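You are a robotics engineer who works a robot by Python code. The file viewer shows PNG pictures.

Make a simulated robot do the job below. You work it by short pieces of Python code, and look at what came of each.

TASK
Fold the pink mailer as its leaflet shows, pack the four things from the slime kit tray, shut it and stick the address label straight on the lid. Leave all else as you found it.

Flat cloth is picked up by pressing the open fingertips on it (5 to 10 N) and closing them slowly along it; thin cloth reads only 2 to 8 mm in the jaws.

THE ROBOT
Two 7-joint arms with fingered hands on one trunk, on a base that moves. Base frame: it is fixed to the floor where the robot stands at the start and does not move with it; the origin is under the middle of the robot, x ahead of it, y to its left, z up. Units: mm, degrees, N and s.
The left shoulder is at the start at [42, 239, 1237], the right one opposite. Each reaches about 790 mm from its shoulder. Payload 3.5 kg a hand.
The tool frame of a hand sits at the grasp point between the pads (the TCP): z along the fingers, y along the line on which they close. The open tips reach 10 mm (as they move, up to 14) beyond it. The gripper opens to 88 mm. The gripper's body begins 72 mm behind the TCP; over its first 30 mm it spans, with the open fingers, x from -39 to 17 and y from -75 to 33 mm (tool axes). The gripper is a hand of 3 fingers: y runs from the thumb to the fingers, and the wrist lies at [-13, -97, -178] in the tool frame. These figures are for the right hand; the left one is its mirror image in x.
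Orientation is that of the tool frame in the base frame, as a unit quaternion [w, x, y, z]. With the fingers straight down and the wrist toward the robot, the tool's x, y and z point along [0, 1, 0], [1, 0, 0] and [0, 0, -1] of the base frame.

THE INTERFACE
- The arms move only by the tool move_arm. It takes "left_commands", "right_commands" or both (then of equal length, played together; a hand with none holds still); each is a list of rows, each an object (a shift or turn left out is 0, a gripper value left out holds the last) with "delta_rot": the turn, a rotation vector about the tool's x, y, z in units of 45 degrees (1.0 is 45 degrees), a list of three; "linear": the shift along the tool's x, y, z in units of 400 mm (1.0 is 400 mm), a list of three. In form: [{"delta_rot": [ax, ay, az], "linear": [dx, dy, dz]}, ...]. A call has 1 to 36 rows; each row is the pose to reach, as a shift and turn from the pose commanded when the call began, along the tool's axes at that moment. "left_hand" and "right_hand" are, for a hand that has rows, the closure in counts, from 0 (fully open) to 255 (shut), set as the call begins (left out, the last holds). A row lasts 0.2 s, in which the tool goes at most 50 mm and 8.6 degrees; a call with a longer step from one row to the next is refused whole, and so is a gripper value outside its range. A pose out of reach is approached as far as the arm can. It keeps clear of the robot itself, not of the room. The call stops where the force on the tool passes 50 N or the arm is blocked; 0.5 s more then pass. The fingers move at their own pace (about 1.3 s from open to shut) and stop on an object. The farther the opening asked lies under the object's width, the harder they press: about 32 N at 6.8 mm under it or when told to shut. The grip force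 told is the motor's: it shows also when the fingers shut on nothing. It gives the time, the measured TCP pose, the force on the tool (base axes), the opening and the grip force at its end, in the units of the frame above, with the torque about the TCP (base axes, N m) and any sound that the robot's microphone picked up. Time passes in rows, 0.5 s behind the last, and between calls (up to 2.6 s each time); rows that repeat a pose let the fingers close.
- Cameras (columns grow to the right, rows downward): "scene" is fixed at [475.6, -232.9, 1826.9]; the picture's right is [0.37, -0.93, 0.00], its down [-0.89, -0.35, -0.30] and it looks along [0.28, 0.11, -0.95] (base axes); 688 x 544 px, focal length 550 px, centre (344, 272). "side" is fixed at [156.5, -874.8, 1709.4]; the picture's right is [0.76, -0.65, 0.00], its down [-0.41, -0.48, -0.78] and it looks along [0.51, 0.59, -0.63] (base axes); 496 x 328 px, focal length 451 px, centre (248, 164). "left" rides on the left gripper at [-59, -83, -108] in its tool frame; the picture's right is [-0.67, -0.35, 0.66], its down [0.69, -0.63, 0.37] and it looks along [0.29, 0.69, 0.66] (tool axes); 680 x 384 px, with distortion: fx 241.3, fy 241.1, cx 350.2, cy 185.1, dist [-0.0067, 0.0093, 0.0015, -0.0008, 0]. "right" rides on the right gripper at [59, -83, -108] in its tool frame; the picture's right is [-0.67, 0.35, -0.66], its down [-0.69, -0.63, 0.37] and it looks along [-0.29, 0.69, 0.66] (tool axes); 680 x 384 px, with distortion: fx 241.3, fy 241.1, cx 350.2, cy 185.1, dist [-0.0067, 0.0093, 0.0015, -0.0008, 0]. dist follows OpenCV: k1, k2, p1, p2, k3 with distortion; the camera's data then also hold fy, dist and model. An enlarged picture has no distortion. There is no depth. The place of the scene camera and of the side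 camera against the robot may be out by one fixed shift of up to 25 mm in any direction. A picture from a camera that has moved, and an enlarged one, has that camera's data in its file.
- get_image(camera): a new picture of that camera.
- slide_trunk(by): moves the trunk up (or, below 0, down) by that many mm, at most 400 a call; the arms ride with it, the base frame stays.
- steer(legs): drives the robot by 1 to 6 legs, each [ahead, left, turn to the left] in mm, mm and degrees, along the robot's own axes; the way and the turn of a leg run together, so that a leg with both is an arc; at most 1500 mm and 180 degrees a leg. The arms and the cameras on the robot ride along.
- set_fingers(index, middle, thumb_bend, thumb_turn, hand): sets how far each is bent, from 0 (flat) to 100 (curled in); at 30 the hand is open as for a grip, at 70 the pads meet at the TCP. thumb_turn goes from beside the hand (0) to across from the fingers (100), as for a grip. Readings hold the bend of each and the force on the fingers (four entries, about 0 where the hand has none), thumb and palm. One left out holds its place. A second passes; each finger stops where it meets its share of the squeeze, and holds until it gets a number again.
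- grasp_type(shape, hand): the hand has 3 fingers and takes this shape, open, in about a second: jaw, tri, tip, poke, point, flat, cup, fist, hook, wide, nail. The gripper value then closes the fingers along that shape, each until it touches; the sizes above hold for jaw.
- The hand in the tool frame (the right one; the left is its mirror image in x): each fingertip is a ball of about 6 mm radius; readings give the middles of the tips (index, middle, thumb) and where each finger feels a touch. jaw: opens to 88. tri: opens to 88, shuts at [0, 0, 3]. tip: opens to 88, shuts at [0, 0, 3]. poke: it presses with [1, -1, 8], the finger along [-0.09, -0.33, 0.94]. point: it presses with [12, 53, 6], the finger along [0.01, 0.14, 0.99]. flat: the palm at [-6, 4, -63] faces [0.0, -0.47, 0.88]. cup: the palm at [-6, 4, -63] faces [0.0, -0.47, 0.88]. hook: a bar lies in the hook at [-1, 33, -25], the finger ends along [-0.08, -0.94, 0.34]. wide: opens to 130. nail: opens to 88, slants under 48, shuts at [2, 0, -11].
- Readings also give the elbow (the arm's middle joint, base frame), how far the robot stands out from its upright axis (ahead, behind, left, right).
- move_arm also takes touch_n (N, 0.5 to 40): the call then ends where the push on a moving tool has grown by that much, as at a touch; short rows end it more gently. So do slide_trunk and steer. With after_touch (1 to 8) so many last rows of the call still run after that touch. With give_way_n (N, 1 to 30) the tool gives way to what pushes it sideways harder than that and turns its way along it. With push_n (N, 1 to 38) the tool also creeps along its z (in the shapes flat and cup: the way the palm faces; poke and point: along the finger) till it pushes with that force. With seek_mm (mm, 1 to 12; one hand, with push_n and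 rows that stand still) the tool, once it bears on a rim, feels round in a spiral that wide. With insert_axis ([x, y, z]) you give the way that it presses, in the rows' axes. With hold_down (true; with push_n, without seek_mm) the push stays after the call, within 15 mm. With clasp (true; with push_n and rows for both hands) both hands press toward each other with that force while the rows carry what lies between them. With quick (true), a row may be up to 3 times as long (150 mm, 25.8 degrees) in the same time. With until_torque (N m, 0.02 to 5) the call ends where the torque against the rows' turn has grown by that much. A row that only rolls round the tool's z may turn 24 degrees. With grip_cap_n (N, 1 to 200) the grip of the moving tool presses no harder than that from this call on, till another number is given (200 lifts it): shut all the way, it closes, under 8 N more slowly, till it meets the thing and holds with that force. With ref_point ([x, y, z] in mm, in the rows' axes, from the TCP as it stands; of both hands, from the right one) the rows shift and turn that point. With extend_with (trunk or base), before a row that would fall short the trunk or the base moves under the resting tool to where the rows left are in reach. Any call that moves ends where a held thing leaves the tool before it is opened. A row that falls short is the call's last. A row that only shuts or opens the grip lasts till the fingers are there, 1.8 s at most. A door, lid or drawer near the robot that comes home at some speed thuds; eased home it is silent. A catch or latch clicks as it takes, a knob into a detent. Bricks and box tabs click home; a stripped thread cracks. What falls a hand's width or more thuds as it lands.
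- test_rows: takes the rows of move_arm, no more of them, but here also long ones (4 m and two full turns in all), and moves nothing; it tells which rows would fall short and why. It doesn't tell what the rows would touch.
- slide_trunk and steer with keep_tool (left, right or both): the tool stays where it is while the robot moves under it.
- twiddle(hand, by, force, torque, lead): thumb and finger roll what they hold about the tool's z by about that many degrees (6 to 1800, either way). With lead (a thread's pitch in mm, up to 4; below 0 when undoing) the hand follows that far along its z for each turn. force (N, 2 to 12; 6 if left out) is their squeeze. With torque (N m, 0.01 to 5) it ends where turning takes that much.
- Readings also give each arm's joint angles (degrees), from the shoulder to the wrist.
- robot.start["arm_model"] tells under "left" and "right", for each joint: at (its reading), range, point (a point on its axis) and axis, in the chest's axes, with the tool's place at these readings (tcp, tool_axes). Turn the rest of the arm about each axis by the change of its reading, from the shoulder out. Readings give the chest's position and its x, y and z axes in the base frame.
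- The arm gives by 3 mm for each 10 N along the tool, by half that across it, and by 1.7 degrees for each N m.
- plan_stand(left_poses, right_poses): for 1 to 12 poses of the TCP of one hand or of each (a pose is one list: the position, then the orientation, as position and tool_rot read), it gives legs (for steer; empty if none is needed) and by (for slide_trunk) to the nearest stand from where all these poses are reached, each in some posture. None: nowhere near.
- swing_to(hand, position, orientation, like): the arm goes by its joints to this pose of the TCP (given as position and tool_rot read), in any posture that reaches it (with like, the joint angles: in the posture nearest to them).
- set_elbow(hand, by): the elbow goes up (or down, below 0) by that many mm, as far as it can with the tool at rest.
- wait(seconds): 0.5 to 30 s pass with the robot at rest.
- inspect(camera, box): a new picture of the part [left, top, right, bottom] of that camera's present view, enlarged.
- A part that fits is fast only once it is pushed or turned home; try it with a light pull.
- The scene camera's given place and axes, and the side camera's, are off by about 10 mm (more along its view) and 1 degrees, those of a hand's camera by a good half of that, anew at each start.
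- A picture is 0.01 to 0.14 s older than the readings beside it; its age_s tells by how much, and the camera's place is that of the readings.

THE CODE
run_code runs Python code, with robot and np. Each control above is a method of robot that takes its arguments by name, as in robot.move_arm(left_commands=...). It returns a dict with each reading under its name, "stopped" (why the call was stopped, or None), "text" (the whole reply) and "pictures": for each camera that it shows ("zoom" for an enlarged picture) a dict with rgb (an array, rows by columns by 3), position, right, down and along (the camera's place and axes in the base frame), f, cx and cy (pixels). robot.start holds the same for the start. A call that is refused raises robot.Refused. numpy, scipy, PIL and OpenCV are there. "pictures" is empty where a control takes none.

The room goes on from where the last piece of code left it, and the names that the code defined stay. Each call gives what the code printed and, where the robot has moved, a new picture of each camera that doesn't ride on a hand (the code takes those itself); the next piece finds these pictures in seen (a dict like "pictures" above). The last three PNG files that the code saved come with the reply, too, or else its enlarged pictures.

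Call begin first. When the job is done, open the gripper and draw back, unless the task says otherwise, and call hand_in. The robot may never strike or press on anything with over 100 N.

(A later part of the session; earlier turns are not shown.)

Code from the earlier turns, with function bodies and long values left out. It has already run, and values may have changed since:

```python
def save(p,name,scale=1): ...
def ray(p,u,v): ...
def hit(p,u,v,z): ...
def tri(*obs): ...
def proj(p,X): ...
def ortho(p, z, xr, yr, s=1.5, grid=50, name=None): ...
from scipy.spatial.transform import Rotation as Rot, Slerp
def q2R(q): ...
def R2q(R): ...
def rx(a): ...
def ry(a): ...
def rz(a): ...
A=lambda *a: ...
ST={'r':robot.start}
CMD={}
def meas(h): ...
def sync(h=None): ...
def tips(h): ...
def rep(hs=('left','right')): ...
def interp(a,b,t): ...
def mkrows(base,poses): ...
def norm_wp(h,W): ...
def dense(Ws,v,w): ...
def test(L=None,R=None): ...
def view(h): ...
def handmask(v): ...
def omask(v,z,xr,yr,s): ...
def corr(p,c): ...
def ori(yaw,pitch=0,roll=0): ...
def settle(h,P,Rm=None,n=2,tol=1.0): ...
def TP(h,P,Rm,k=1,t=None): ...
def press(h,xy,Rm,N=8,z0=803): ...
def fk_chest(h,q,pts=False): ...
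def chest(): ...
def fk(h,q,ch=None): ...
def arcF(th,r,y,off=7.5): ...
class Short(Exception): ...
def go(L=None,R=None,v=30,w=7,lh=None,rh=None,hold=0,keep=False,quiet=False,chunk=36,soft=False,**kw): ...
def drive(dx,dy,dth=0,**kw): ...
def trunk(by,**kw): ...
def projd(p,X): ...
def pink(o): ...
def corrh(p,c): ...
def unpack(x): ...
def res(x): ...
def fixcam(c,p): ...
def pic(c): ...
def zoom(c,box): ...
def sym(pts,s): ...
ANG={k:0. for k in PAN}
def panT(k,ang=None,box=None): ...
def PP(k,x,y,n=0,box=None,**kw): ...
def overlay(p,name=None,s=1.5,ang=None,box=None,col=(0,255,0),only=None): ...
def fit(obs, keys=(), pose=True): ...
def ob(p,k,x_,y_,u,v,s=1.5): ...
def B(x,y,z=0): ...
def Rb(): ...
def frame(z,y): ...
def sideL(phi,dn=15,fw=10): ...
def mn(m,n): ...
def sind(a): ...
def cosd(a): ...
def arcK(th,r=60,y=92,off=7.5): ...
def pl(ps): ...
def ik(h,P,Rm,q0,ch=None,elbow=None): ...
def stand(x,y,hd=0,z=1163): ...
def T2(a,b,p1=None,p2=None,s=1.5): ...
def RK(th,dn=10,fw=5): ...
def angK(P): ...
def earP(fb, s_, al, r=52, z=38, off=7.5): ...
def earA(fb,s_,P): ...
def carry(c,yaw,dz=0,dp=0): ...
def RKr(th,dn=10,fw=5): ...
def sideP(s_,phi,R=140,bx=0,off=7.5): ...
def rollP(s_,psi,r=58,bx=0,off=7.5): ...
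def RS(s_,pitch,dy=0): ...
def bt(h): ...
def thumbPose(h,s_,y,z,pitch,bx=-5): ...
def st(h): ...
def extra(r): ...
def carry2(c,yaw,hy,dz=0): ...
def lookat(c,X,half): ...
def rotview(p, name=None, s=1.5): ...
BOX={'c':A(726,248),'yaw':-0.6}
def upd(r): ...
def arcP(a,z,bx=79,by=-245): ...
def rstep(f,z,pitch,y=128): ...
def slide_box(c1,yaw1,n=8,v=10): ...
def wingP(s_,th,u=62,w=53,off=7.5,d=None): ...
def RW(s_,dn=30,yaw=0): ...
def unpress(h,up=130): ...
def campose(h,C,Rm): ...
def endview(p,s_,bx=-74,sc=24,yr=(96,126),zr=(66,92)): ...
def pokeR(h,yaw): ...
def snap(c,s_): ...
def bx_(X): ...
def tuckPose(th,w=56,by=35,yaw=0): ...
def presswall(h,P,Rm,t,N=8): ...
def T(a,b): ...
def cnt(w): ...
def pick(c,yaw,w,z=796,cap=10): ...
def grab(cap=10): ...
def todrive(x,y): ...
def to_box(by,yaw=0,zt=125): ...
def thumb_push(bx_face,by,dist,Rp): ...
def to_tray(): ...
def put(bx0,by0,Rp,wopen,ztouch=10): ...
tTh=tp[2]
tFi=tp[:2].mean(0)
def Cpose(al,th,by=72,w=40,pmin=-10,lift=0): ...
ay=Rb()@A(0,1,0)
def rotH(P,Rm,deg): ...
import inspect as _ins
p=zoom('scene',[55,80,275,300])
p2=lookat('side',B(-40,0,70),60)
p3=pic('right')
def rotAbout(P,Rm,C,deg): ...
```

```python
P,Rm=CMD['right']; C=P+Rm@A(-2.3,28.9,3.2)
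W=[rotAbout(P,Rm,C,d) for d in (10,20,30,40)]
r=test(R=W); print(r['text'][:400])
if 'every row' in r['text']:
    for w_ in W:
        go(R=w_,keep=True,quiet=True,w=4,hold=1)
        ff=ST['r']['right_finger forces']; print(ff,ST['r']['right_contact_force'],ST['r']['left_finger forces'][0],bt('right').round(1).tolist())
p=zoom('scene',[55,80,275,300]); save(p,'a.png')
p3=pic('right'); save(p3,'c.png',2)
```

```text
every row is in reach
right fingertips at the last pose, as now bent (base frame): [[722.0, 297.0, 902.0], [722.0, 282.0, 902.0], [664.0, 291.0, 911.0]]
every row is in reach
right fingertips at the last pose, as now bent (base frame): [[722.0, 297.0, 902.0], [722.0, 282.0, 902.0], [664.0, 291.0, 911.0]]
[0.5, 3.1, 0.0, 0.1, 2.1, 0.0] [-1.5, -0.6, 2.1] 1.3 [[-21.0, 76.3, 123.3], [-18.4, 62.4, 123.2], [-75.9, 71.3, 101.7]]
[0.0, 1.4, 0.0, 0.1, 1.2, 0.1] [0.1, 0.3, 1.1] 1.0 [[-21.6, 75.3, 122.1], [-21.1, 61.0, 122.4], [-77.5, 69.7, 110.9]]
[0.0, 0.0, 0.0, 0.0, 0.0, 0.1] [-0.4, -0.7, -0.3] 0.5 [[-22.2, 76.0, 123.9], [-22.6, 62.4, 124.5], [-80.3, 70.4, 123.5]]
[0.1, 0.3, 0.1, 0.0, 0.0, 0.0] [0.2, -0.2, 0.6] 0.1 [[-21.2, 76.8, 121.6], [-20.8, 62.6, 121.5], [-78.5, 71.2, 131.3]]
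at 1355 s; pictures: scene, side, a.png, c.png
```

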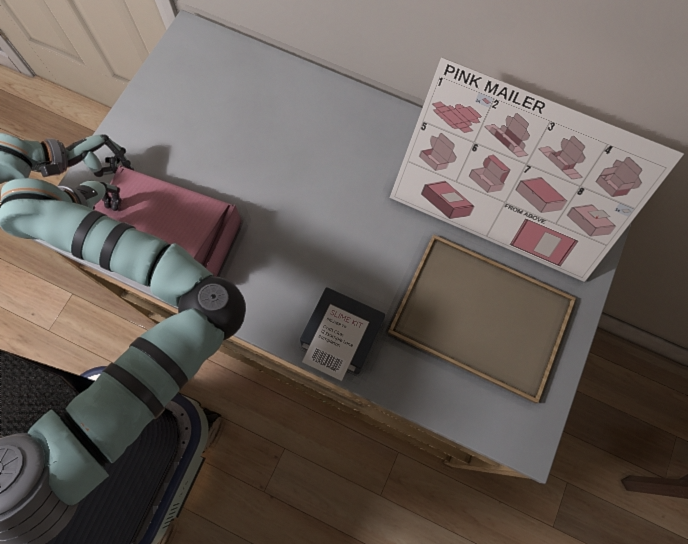

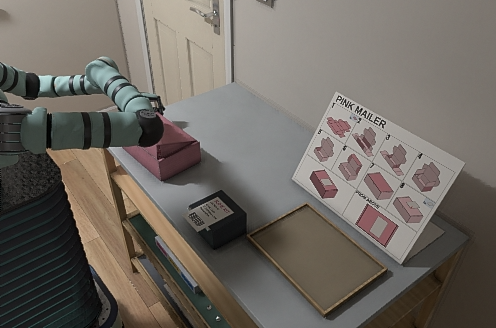

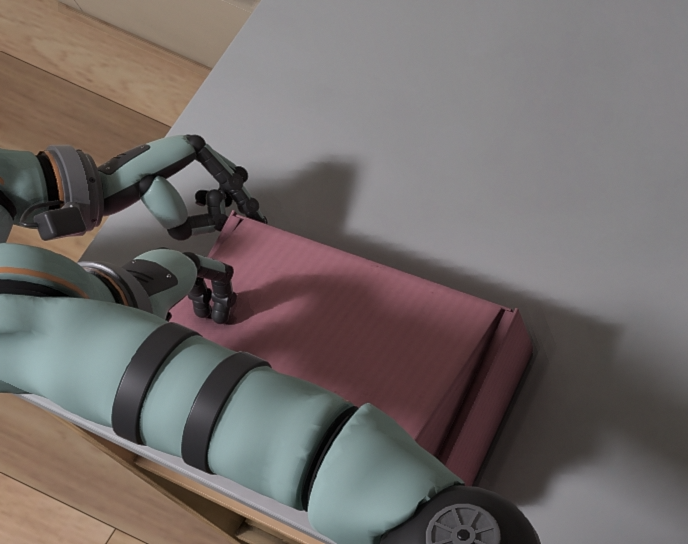

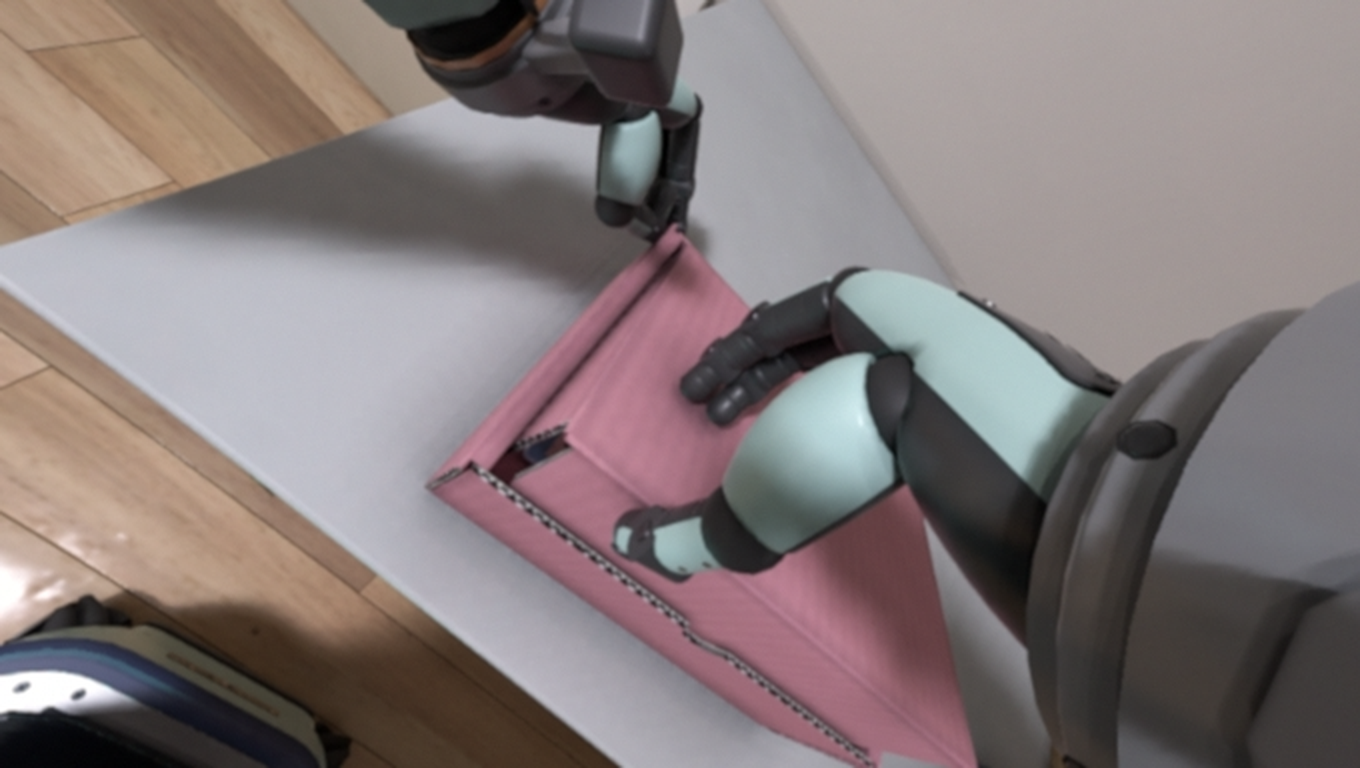

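```python
P,Rm=CMD['right']; tF=A(-2.3,28.9,3.2)
W=[TP('right',B(-22,69,126),Rm,t=tF),TP('right',B(-24,10,127),Rm,t=tF)]
r=test(R=W+[TP('right',B(-30,10,86),Rm,t=tF)]); print(r['text'][:200])
go(R=W,keep=True,quiet=True,v=10,hold=1)
print(ST['r']['right_finger forces'],bt('right').round(1).tolist())
for z,x in ((115,-26),(105,-28),(97,-29)):
    r=go(R=TP('right',B(x,10,z),Rm,t=tF),keep=True,quiet=True,v=3,hold=1,touch_n=10)
    ff=ST['r']['right_finger forces']; print(z,r['stopped'],ff,ST['r']['right_contact_force'],ST['r']['left_finger forces'][0],bt('right').round(1).tolist())
    if r['stopped']: break
p=zoom('scene',[55,80,275,300]); save(p,'a.png')
p3=pic('right'); save(p3,'c.png',2)
```

```text
every row is in reach
right fingertips at the last pose, as now bent (base frame): [[710.0, 237.0, 865.0], [710.0, 223.0, 865.0], [652.0, 232.0, 875.0]]
every row is in reach
right fingertips at the last pose, as now bent (base frame): [[710.0, 237.0, 865.0], [710.0, 223.0, 865.0], [652.0, 232.0, 875.0]]
[0.1, 0.0, 0.1, 0.0, 0.0, 0.0] [[-27.3, 15.9, 127.1], [-26.9, 1.7, 126.9], [-84.6, 10.2, 136.7]]
115 None [0.0, 1.3, 0.1, 0.0, 0.0, 0.1] [0.0, -0.3, 1.8] 0.0 [[-28.5, 18.5, 115.1], [-26.9, 3.6, 115.5], [-85.8, 12.8, 124.6]]
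105 None [0.0, 3.2, 0.0, 0.1, 0.0, 0.1] [2.0, 1.1, 2.7] 0.1 [[-28.8, 17.2, 106.2], [-26.6, 3.3, 106.2], [-86.2, 11.5, 115.6]]
97 None [2.2, 0.6, 0.0, 0.1, 0.1, 0.0] [-0.2, -0.2, 2.6] 0.0 [[-33.1, 16.8, 97.3], [-32.6, 3.5, 97.6], [-90.5, 11.2, 106.7]]
at 1360 s; pictures: scene, side, a.png, c.png
```

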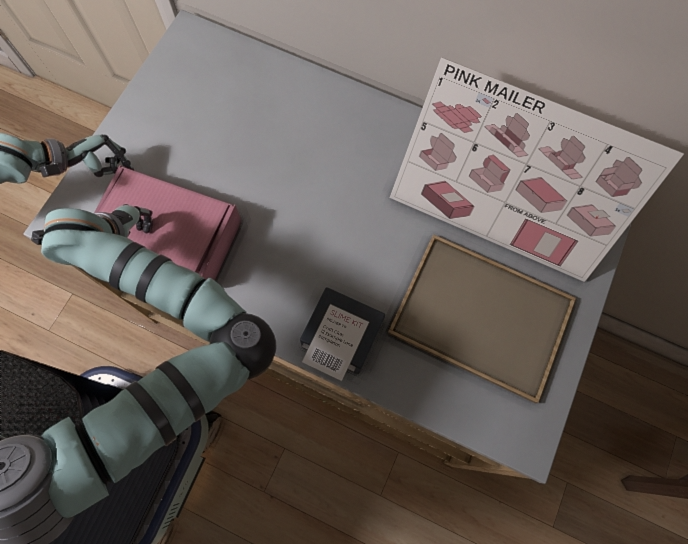

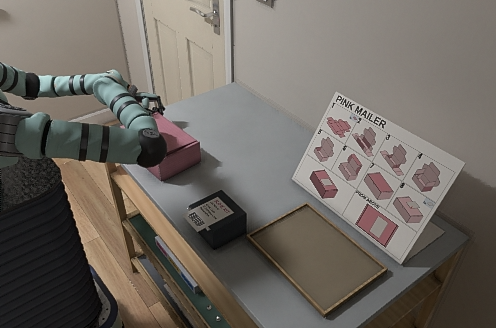

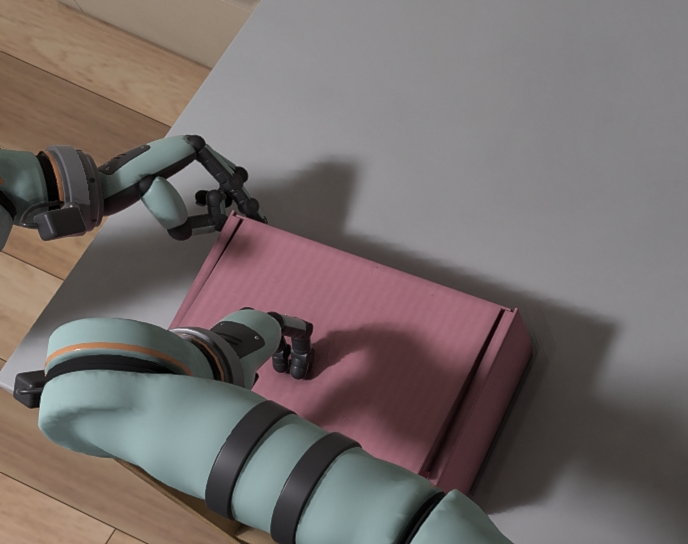

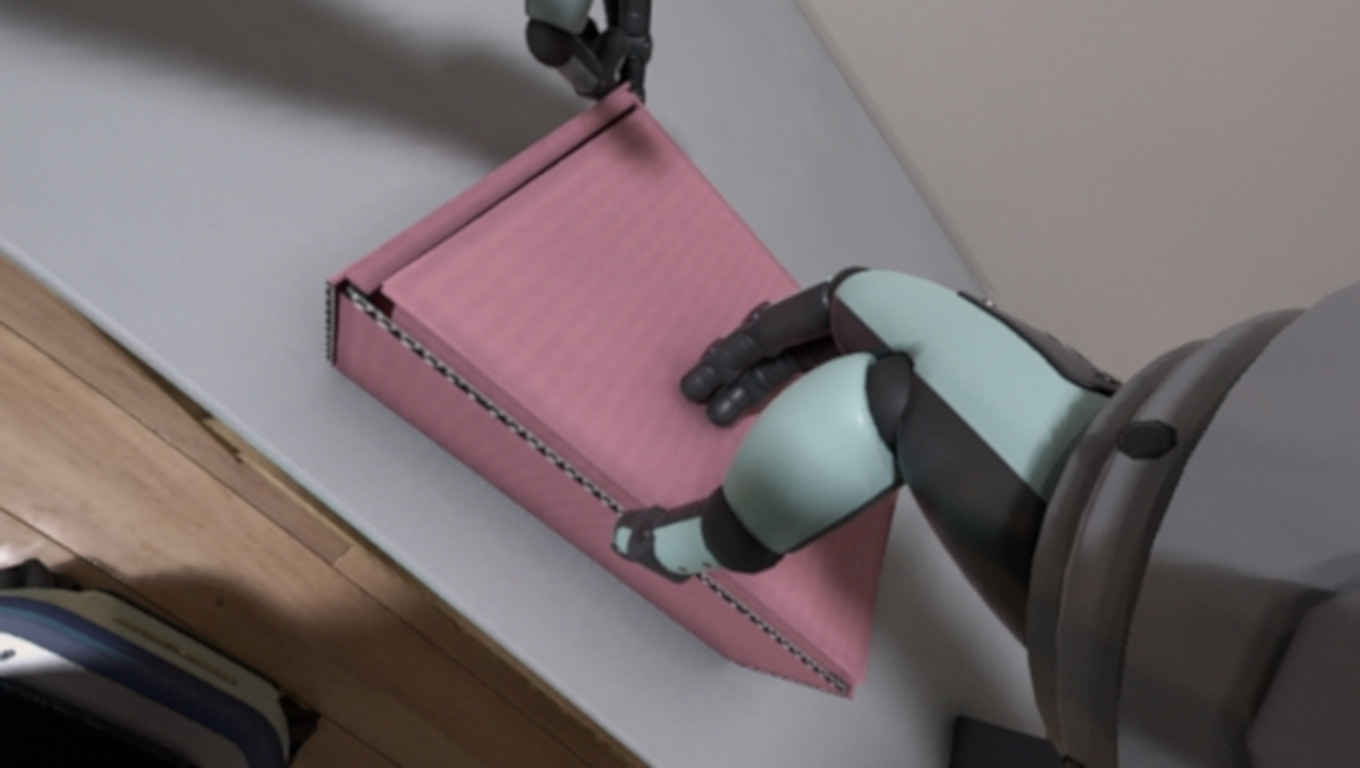

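```python
for z in (93,90,87.5,85.5,83.5):
    r=go(R=TP('right',B(-31,10,z),Rm,t=tF),keep=True,quiet=True,v=2,hold=2,touch_n=10)
    ff=ST['r']['right_finger forces']; print(z,r['stopped'],ff,ST['r']['right_contact_force'],ST['r']['left_finger forces'][0],bt('right').round(1).tolist())
    if r['stopped'] or ff[0]+ff[1]>6: break
p=zoom('scene',[55,80,275,300]); save(p,'a.png')
p3=pic('right'); save(p3,'c.png',2)
p2=lookat('side',B(0,-110,70),50); save(p2,'b.png',2)
```

```text
93 None [2.0, 0.4, 0.1, 0.1, 0.1, 0.1] [0.1, -0.5, 2.4] 0.1 [[-31.7, 16.8, 93.0], [-32.2, 2.9, 92.1], [-90.9, 11.0, 101.9]]
90 None [0.9, 2.4, 0.0, 0.0, 0.1, 0.1] [0.2, 2.2, 2.9] 0.0 [[-33.4, 18.0, 90.3], [-32.8, 3.3, 91.1], [-91.5, 11.4, 100.9]]
87.5 None [1.2, 0.9, 0.1, 0.1, 0.1, 0.1] [0.0, -0.2, 1.8] 0.0 [[-33.1, 16.0, 88.5], [-32.3, 2.1, 87.1], [-91.0, 10.1, 97.1]]
85.5 None [0.5, 0.6, 0.1, 0.1, 0.0, 0.0] [-0.6, -0.1, 0.9] 0.0 [[-35.2, 16.4, 86.6], [-34.4, 0.5, 85.3], [-93.1, 10.5, 95.2]]
83.5 None [4.3, 0.7, 0.0, 0.0, 0.1, 0.1] [-0.9, 1.8, 4.9] 0.0 [[-35.4, 16.5, 84.4], [-34.2, 2.8, 84.9], [-92.8, 10.7, 94.6]]
at 1366 s; pictures: scene, side, a.png, c.png, b.png
```

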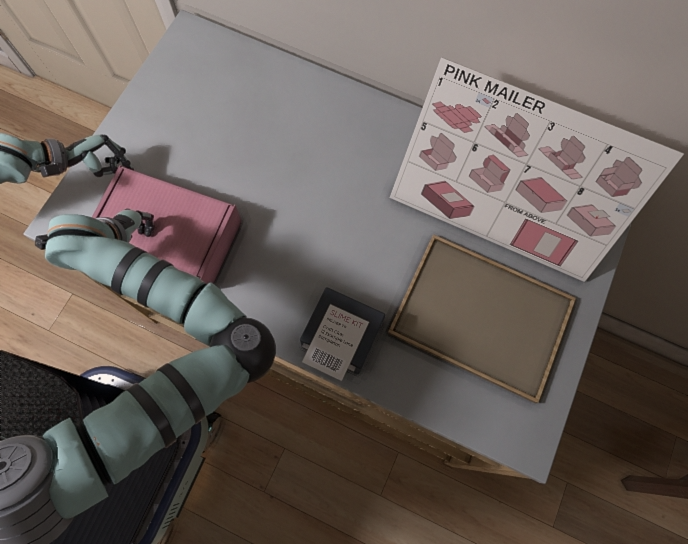

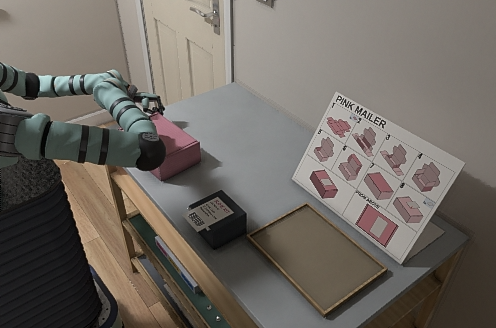

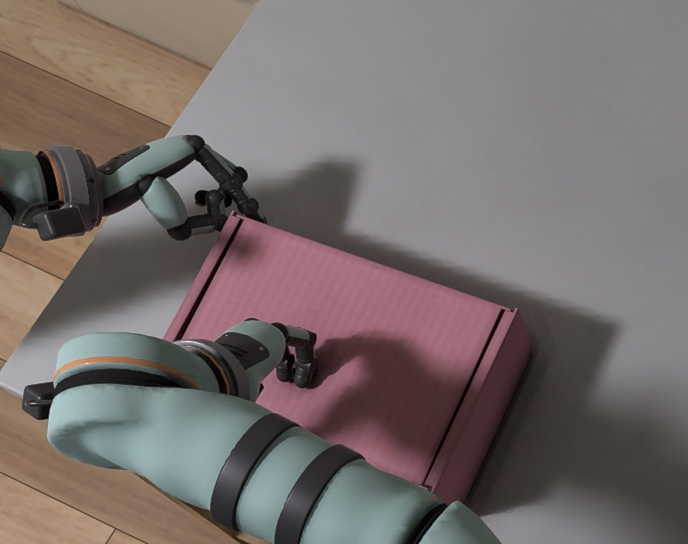

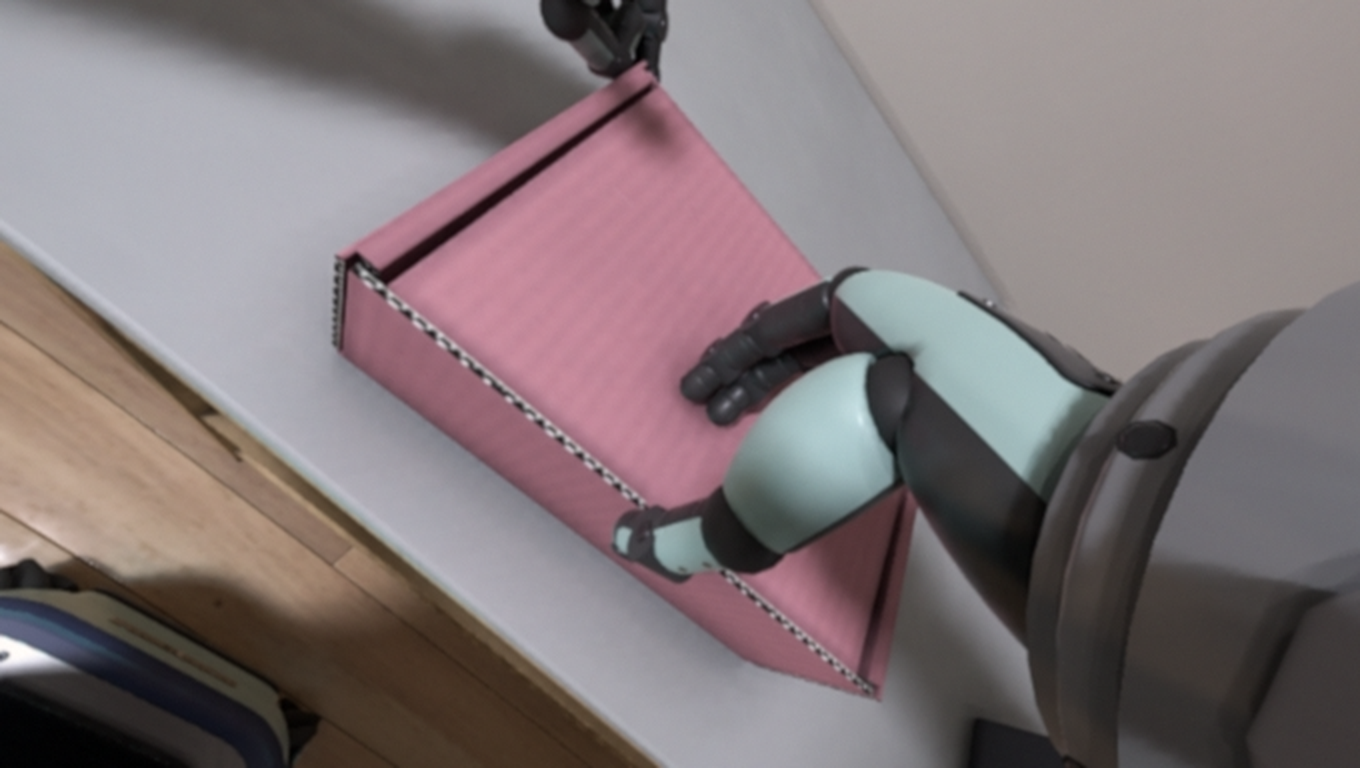

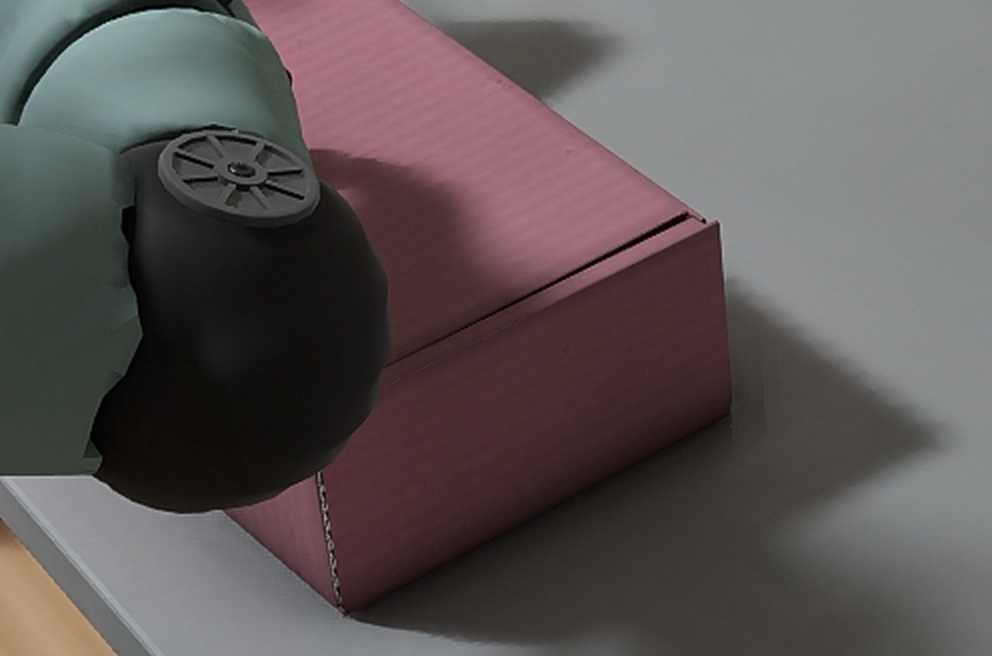

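```python
r=upd(robot.wait(seconds=12)); print(ST['r']['right_finger forces'],bt('right').round(1).tolist())
P,Rm=CMD['right']
go(R=(P+A(0,0,12),Rm),keep=True,quiet=True,v=2,hold=1); print(ST['r']['right_finger forces'],bt('right').round(1).tolist())
go(R=(P+A(0,0,50),Rm),keep=True,quiet=True,v=10,hold=1); print(ST['r']['right_finger forces'],bt('right').round(1).tolist())
RL=CMD['left'][1]
tl=np.array(ST['r']['left_fingertips'][0]); print(bt('left').round(1))
WL_=[TP('left',B(100,107,59),RL,t=tl),TP('left',B(104,170,90),RL,t=tl),TP('left',B(60,260,150),RL,t=tl)]
r=test(L=WL_); print(r['text'][:200])
if 'every row' in r['text']:
    go(L=WL_[:1],v=5,keep=True,quiet=True); go(L=WL_[1:],v=20)
p=zoom('scene',[55,80,275,300]); save(p,'a.png')
p3=pic('right'); save(p3,'c.png',2)
p2=lookat('side',B(0,-110,70),50); save(p2,'b.png',2)
```

```text
[5.3, 0.8, 0.0, 0.0, 0.0, 0.0] [[-34.2, 16.4, 85.1], [-32.8, 2.9, 85.3], [-91.4, 10.9, 94.7]]
[0.0, 0.0, 0.1, 0.1, 0.1, 0.0] [[-33.5, 17.4, 93.8], [-32.8, 3.5, 93.9], [-90.7, 11.9, 103.9]]
[0.0, 0.0, 0.0, 0.0, 0.0, 0.1] [[-31.9, 16.0, 131.9], [-31.2, 2.1, 132.0], [-89.1, 10.6, 141.9]]
[[ 80.4 111.3  58.2]
 [ 75.9 146.5  80. ]
 [ 75.7 134.6  85.5]]
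every row is in reach
left fingertips at the last pose, as now bent (base frame): [[802.0, 480.0, 929.0], [798.0, 516.0, 951.0], [798.0, 503.0, 957.0]]
every row is in reach
left fingertips at the last pose, as now bent (base frame): [[802.0, 480.0, 929.0], [798.0, 516.0, 951.0], [798.0, 503.0, 957.0]]
left p [800.7 482.4 929.1] err [-1.6  0.6 -0.2] rerr 0.6 F [-0.2  0.2  0.5] w 0.0 ff [0.0, 0.0, 0.0, 0.0, 0.1, 0.0]
at 1386 s; pictures: scene, side, a.png, c.png, b.png
```

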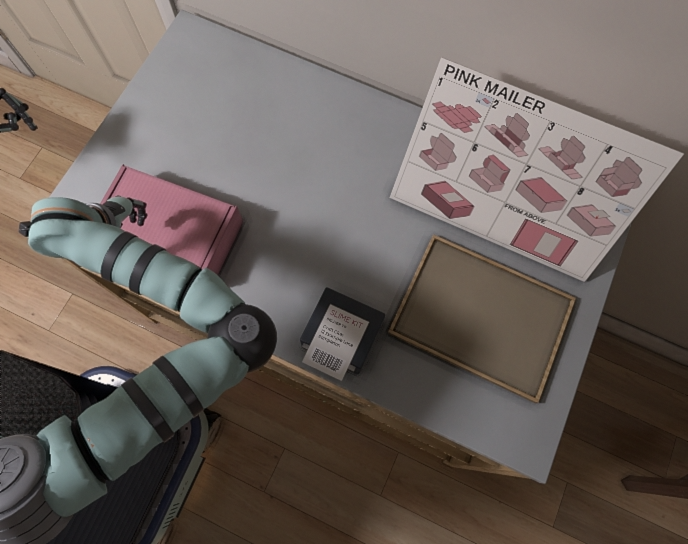

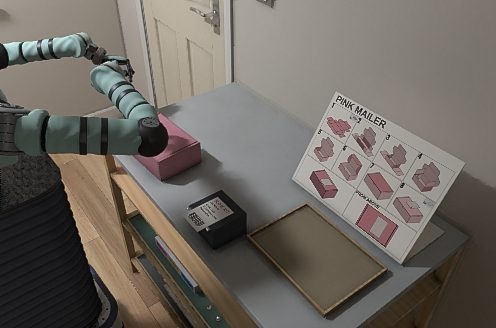

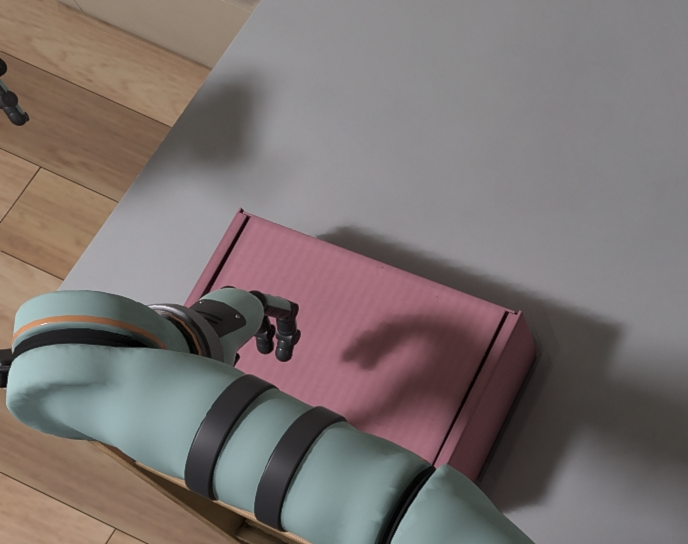

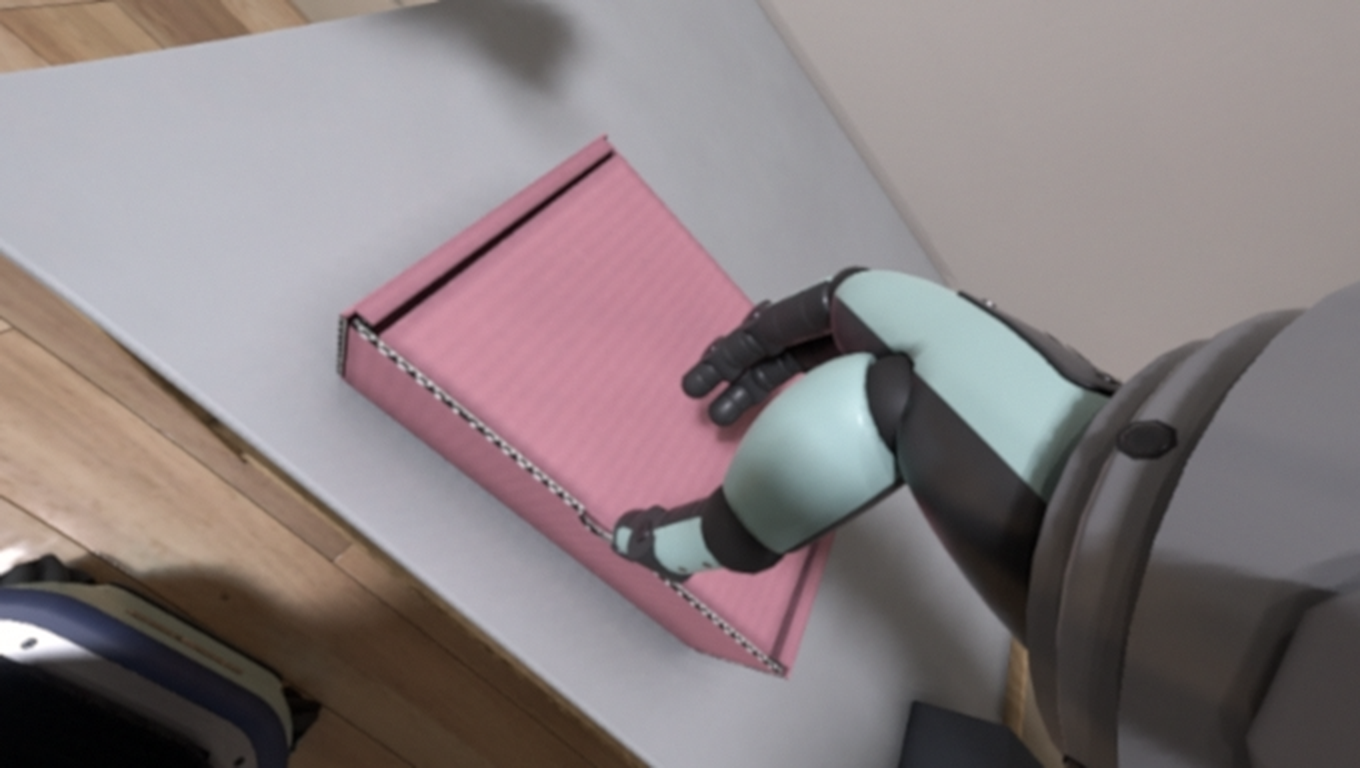

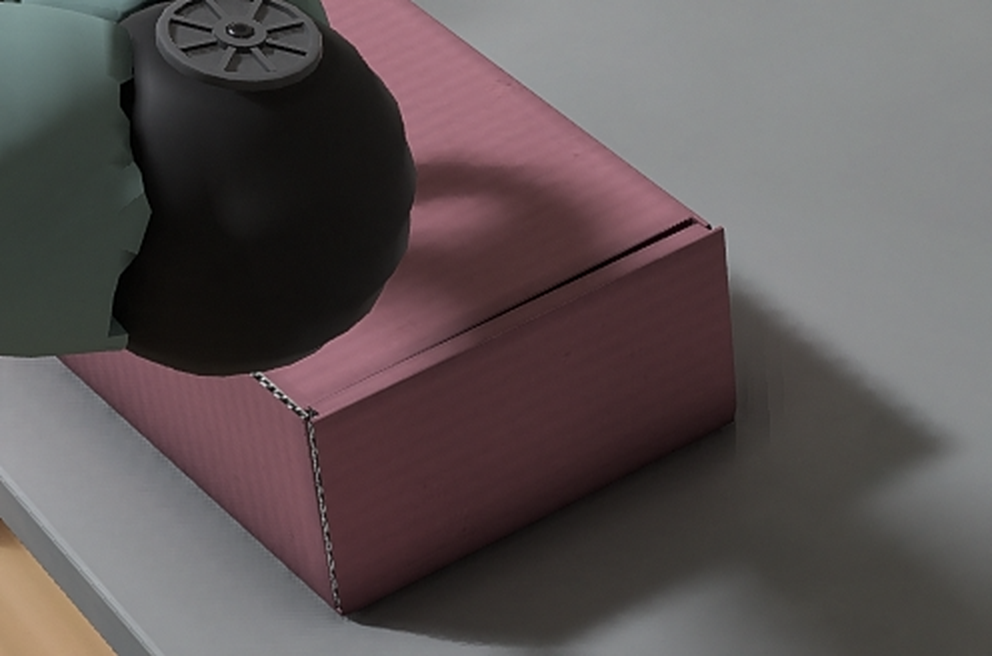

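```python
WR_=[(A(660,200,960),ori(0,10)),(A(600,100,980),ori(0,45))]
WL_=[(A(720,600,990),ori(-40,10)),(A(640,660,990),ori(-40,10))]
for k_,W in (('R',WR_),('L',WL_)):
    r=test(**{k_:W}); print(k_,r['text'][:150])
go(R=WR_,v=25); go(L=WL_,v=25)
st('right'); st('left')
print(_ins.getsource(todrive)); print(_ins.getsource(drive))
```

```text
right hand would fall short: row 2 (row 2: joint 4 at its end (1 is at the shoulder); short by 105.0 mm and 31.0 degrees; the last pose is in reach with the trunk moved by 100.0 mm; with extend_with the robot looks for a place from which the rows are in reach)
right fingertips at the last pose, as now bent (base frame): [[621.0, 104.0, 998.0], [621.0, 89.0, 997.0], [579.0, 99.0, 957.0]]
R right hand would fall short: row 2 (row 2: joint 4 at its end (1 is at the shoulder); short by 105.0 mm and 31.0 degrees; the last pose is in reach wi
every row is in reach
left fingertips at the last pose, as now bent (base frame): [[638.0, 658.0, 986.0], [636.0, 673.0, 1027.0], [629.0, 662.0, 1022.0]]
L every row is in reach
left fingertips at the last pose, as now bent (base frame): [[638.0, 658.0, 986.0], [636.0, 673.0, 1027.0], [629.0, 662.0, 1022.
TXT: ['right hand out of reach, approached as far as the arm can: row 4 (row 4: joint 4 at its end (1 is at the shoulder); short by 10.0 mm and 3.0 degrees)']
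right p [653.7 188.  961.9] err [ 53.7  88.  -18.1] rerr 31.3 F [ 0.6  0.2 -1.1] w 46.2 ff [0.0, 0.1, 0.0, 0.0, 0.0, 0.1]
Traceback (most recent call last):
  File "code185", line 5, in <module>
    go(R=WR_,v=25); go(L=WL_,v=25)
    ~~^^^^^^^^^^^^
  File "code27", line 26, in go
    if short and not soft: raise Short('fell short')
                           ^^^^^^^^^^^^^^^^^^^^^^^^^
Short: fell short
at 1387 s; pictures: scene, side
```

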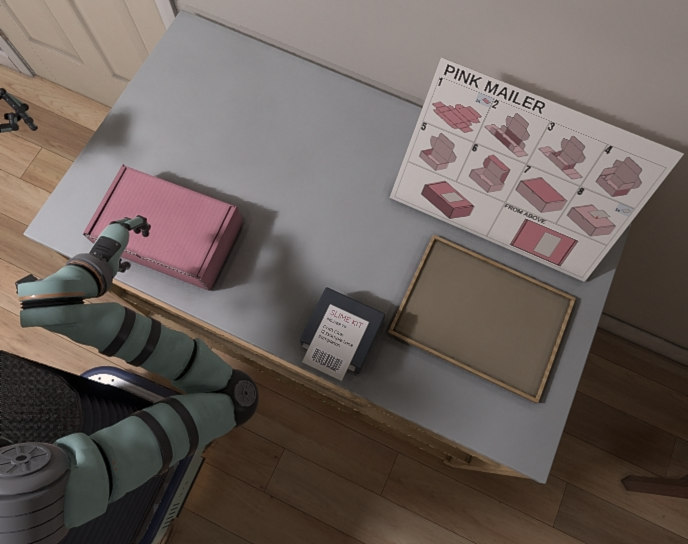

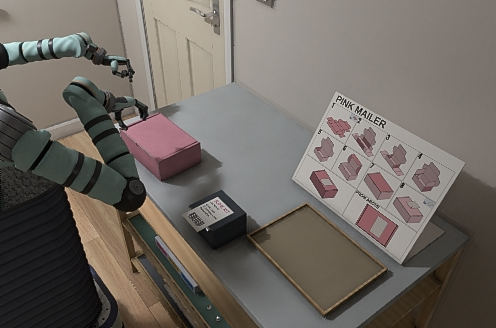

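```python
go(L=WL_,v=25)
todrive(60,318)
st('right'); st('left')
p=zoom('scene',[55,80,275,300]); save(p,'a.png')
```

```text
left p [641.9 658.8 990.3] err [ 1.9 -1.2  0.3] rerr 0.4 F [-0.5  0.   0.1] w 0.0 ff [0.1, 0.1, 0.1, 0.1, 0.0, 0.1]
[57.6, 313.2, -0.7] None [467.0, 264.0, 607.0, 435.0]
  bend [49.0, 49.0, 50.0, 100.0] ff [0.0, 0.0, 0.0, 0.0, 0.0, 0.1] F [0.1, 0.4, -0.3]
   [-238.8  -25.7  187.  -238.3  -39.6  187.4 -295.5  -30.9  174.3]
  bend [71.0, 93.0, 100.0, 100.0] ff [0.1, 0.0, 0.0, 0.0, 0.0, 0.0] F [-0.5, -0.3, 0.1]
   [-283.8  437.1  209.2 -286.   452.5  249.7 -293.5  441.9  244.6]
at 1392 s; pictures: scene, side, a.png
```

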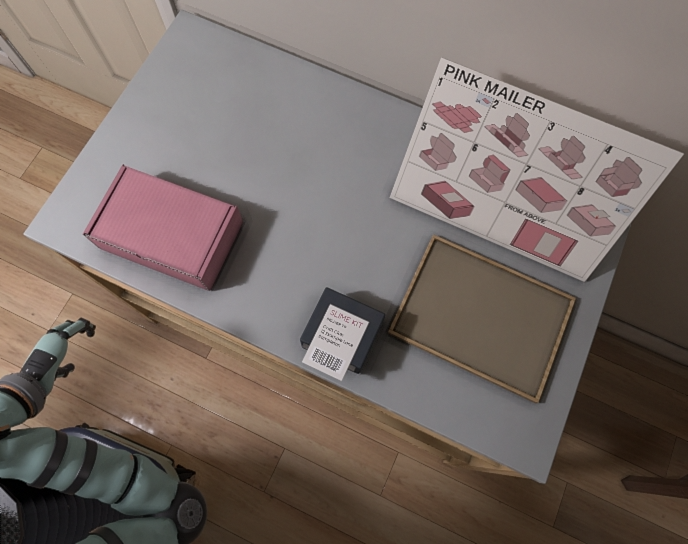

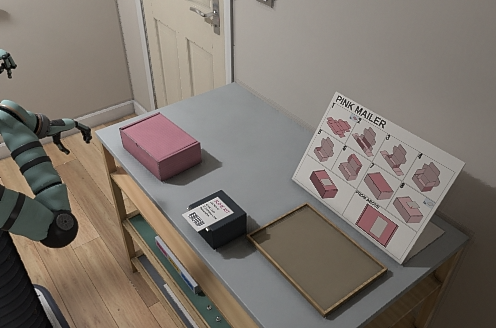

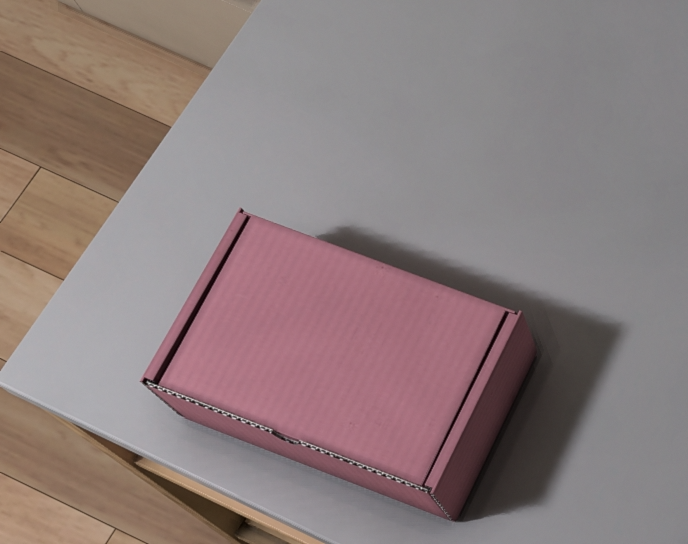

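```python
p=zoom('scene',[500,185,630,288]); save(p,'a.png',2)
pl=zoom('scene',[285,295,400,386]); save(pl,'b.png',2)
ps=zoom('side',[172,186,255,241]); save(ps,'c.png',2)
```

```text
at 1392 s; pictures: a.png, b.png, c.png
```

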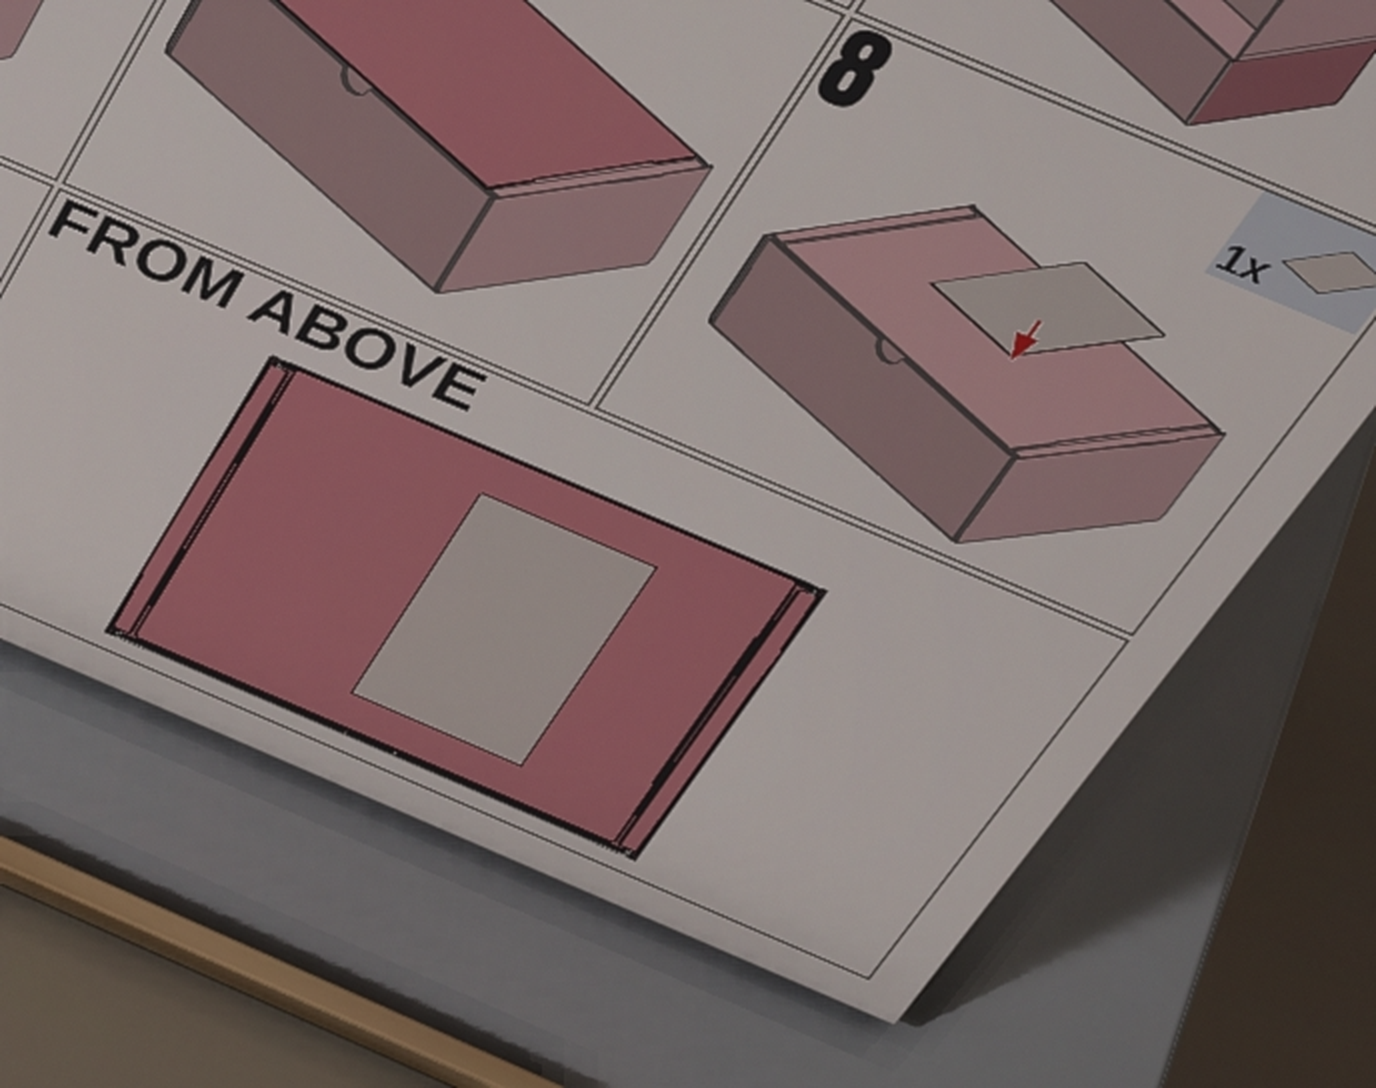

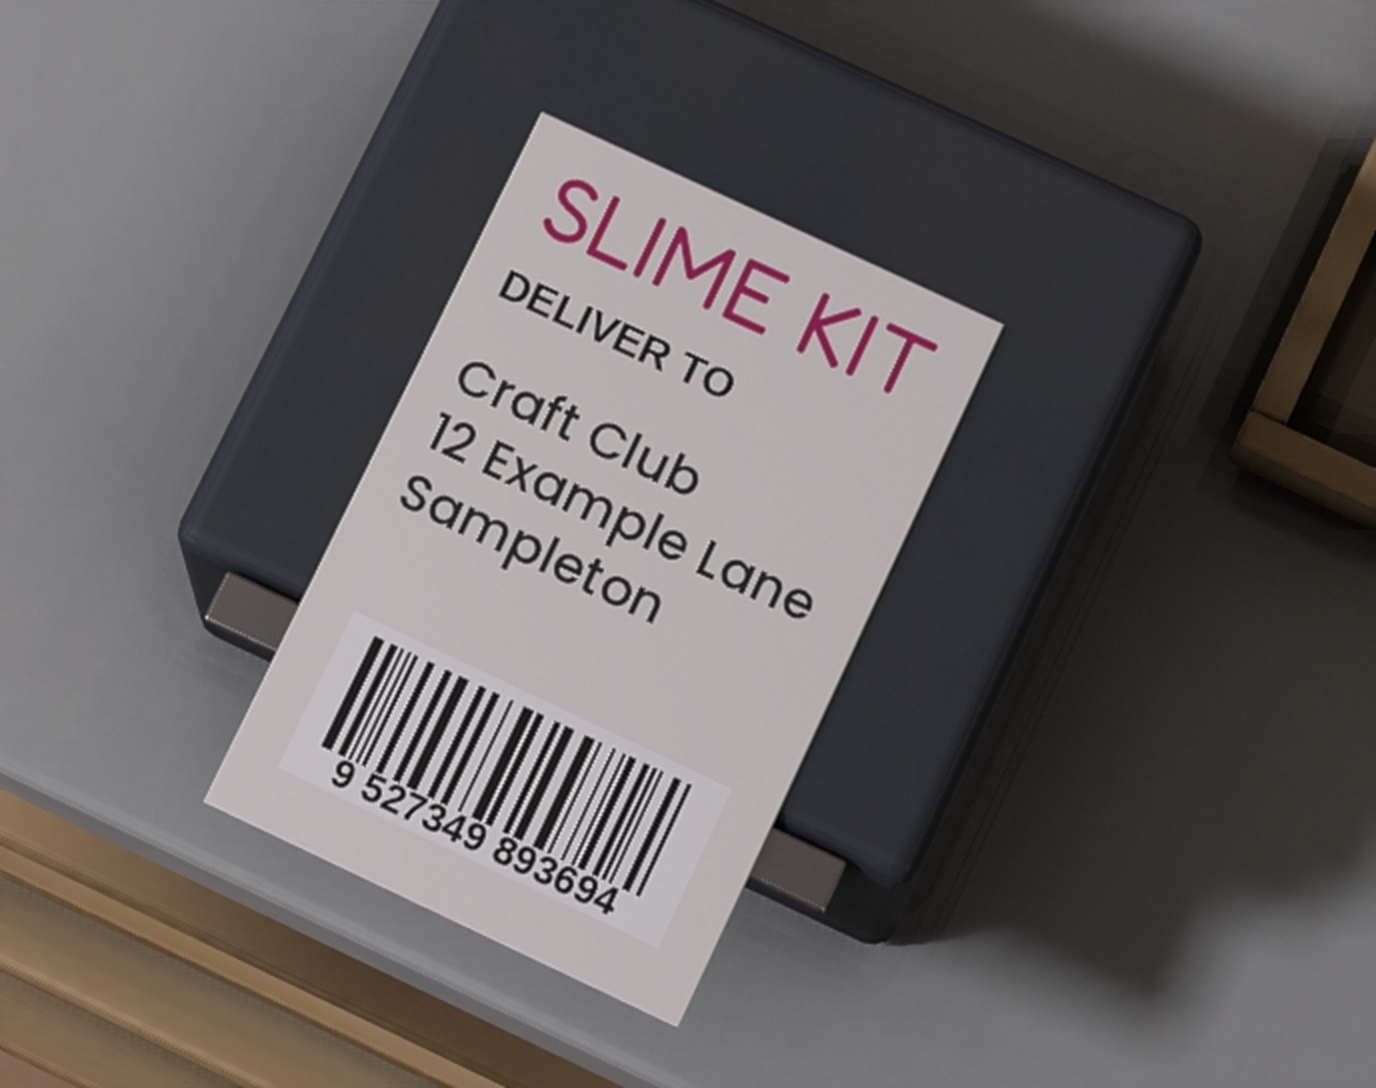

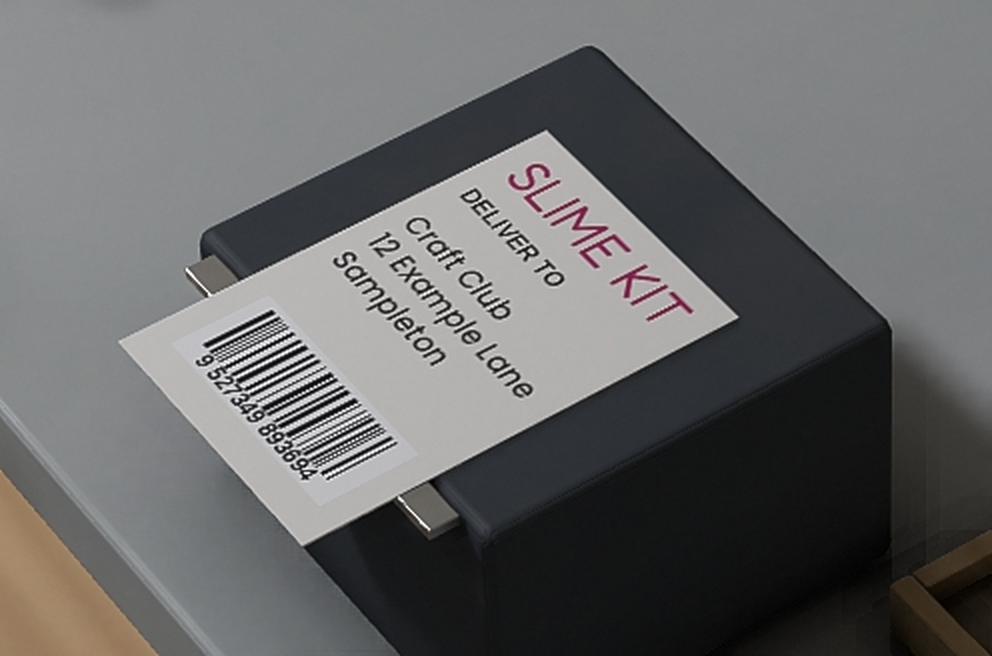

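```python
cs=[((541,112),(547,130)),((1004,325),(738,317)),((678,1026),(301,547)),((205,801),(118,341))]
LC=[]
for a,b in cs:
    X,res=tri((pl,a[0]/2,a[1]/2),(ps,b[0]/2,b[1]/2)); LC.append(X); print(X.round(1),np.round(res,2))
LC=np.array(LC); print(LC.mean(0), [np.linalg.norm(LC[i]-LC[(i+1)%4]).round(1) for i in range(4)])
for a,b in (((207,618),(186,273)),((826,908),(431,532))):
    print('bar',tri((pl,a[0]/2,a[1]/2),(ps,b[0]/2,b[1]/2)))
pb=zoom('scene',[75,155,255,297]); save(pb,'a.png',2)
pb2=zoom('side',[105,108,220,184]); save(pb2,'b.png',2)
```

```text
[ 709.7 -135.5  854.4] [0.3 0.3]
[ 704.6 -211.6  854.7] [0.1 0.1]
[ 590.7 -204.   853.8] [0. 0.]
[ 595.5 -128.4  854.5] [0. 0.]
[ 650.1 -169.9  854.3] [np.float64(76.3), np.float64(114.1), np.float64(75.8), np.float64(114.4)]
bar (array([ 620.7, -118. ,  851.8]), [0.024288696087662657, 0.024288696087958504])
bar (array([ 614.6, -217.9,  853. ]), [0.12077752266510332, 0.12077752266508597])
at 1392 s; pictures: a.png, b.png
```

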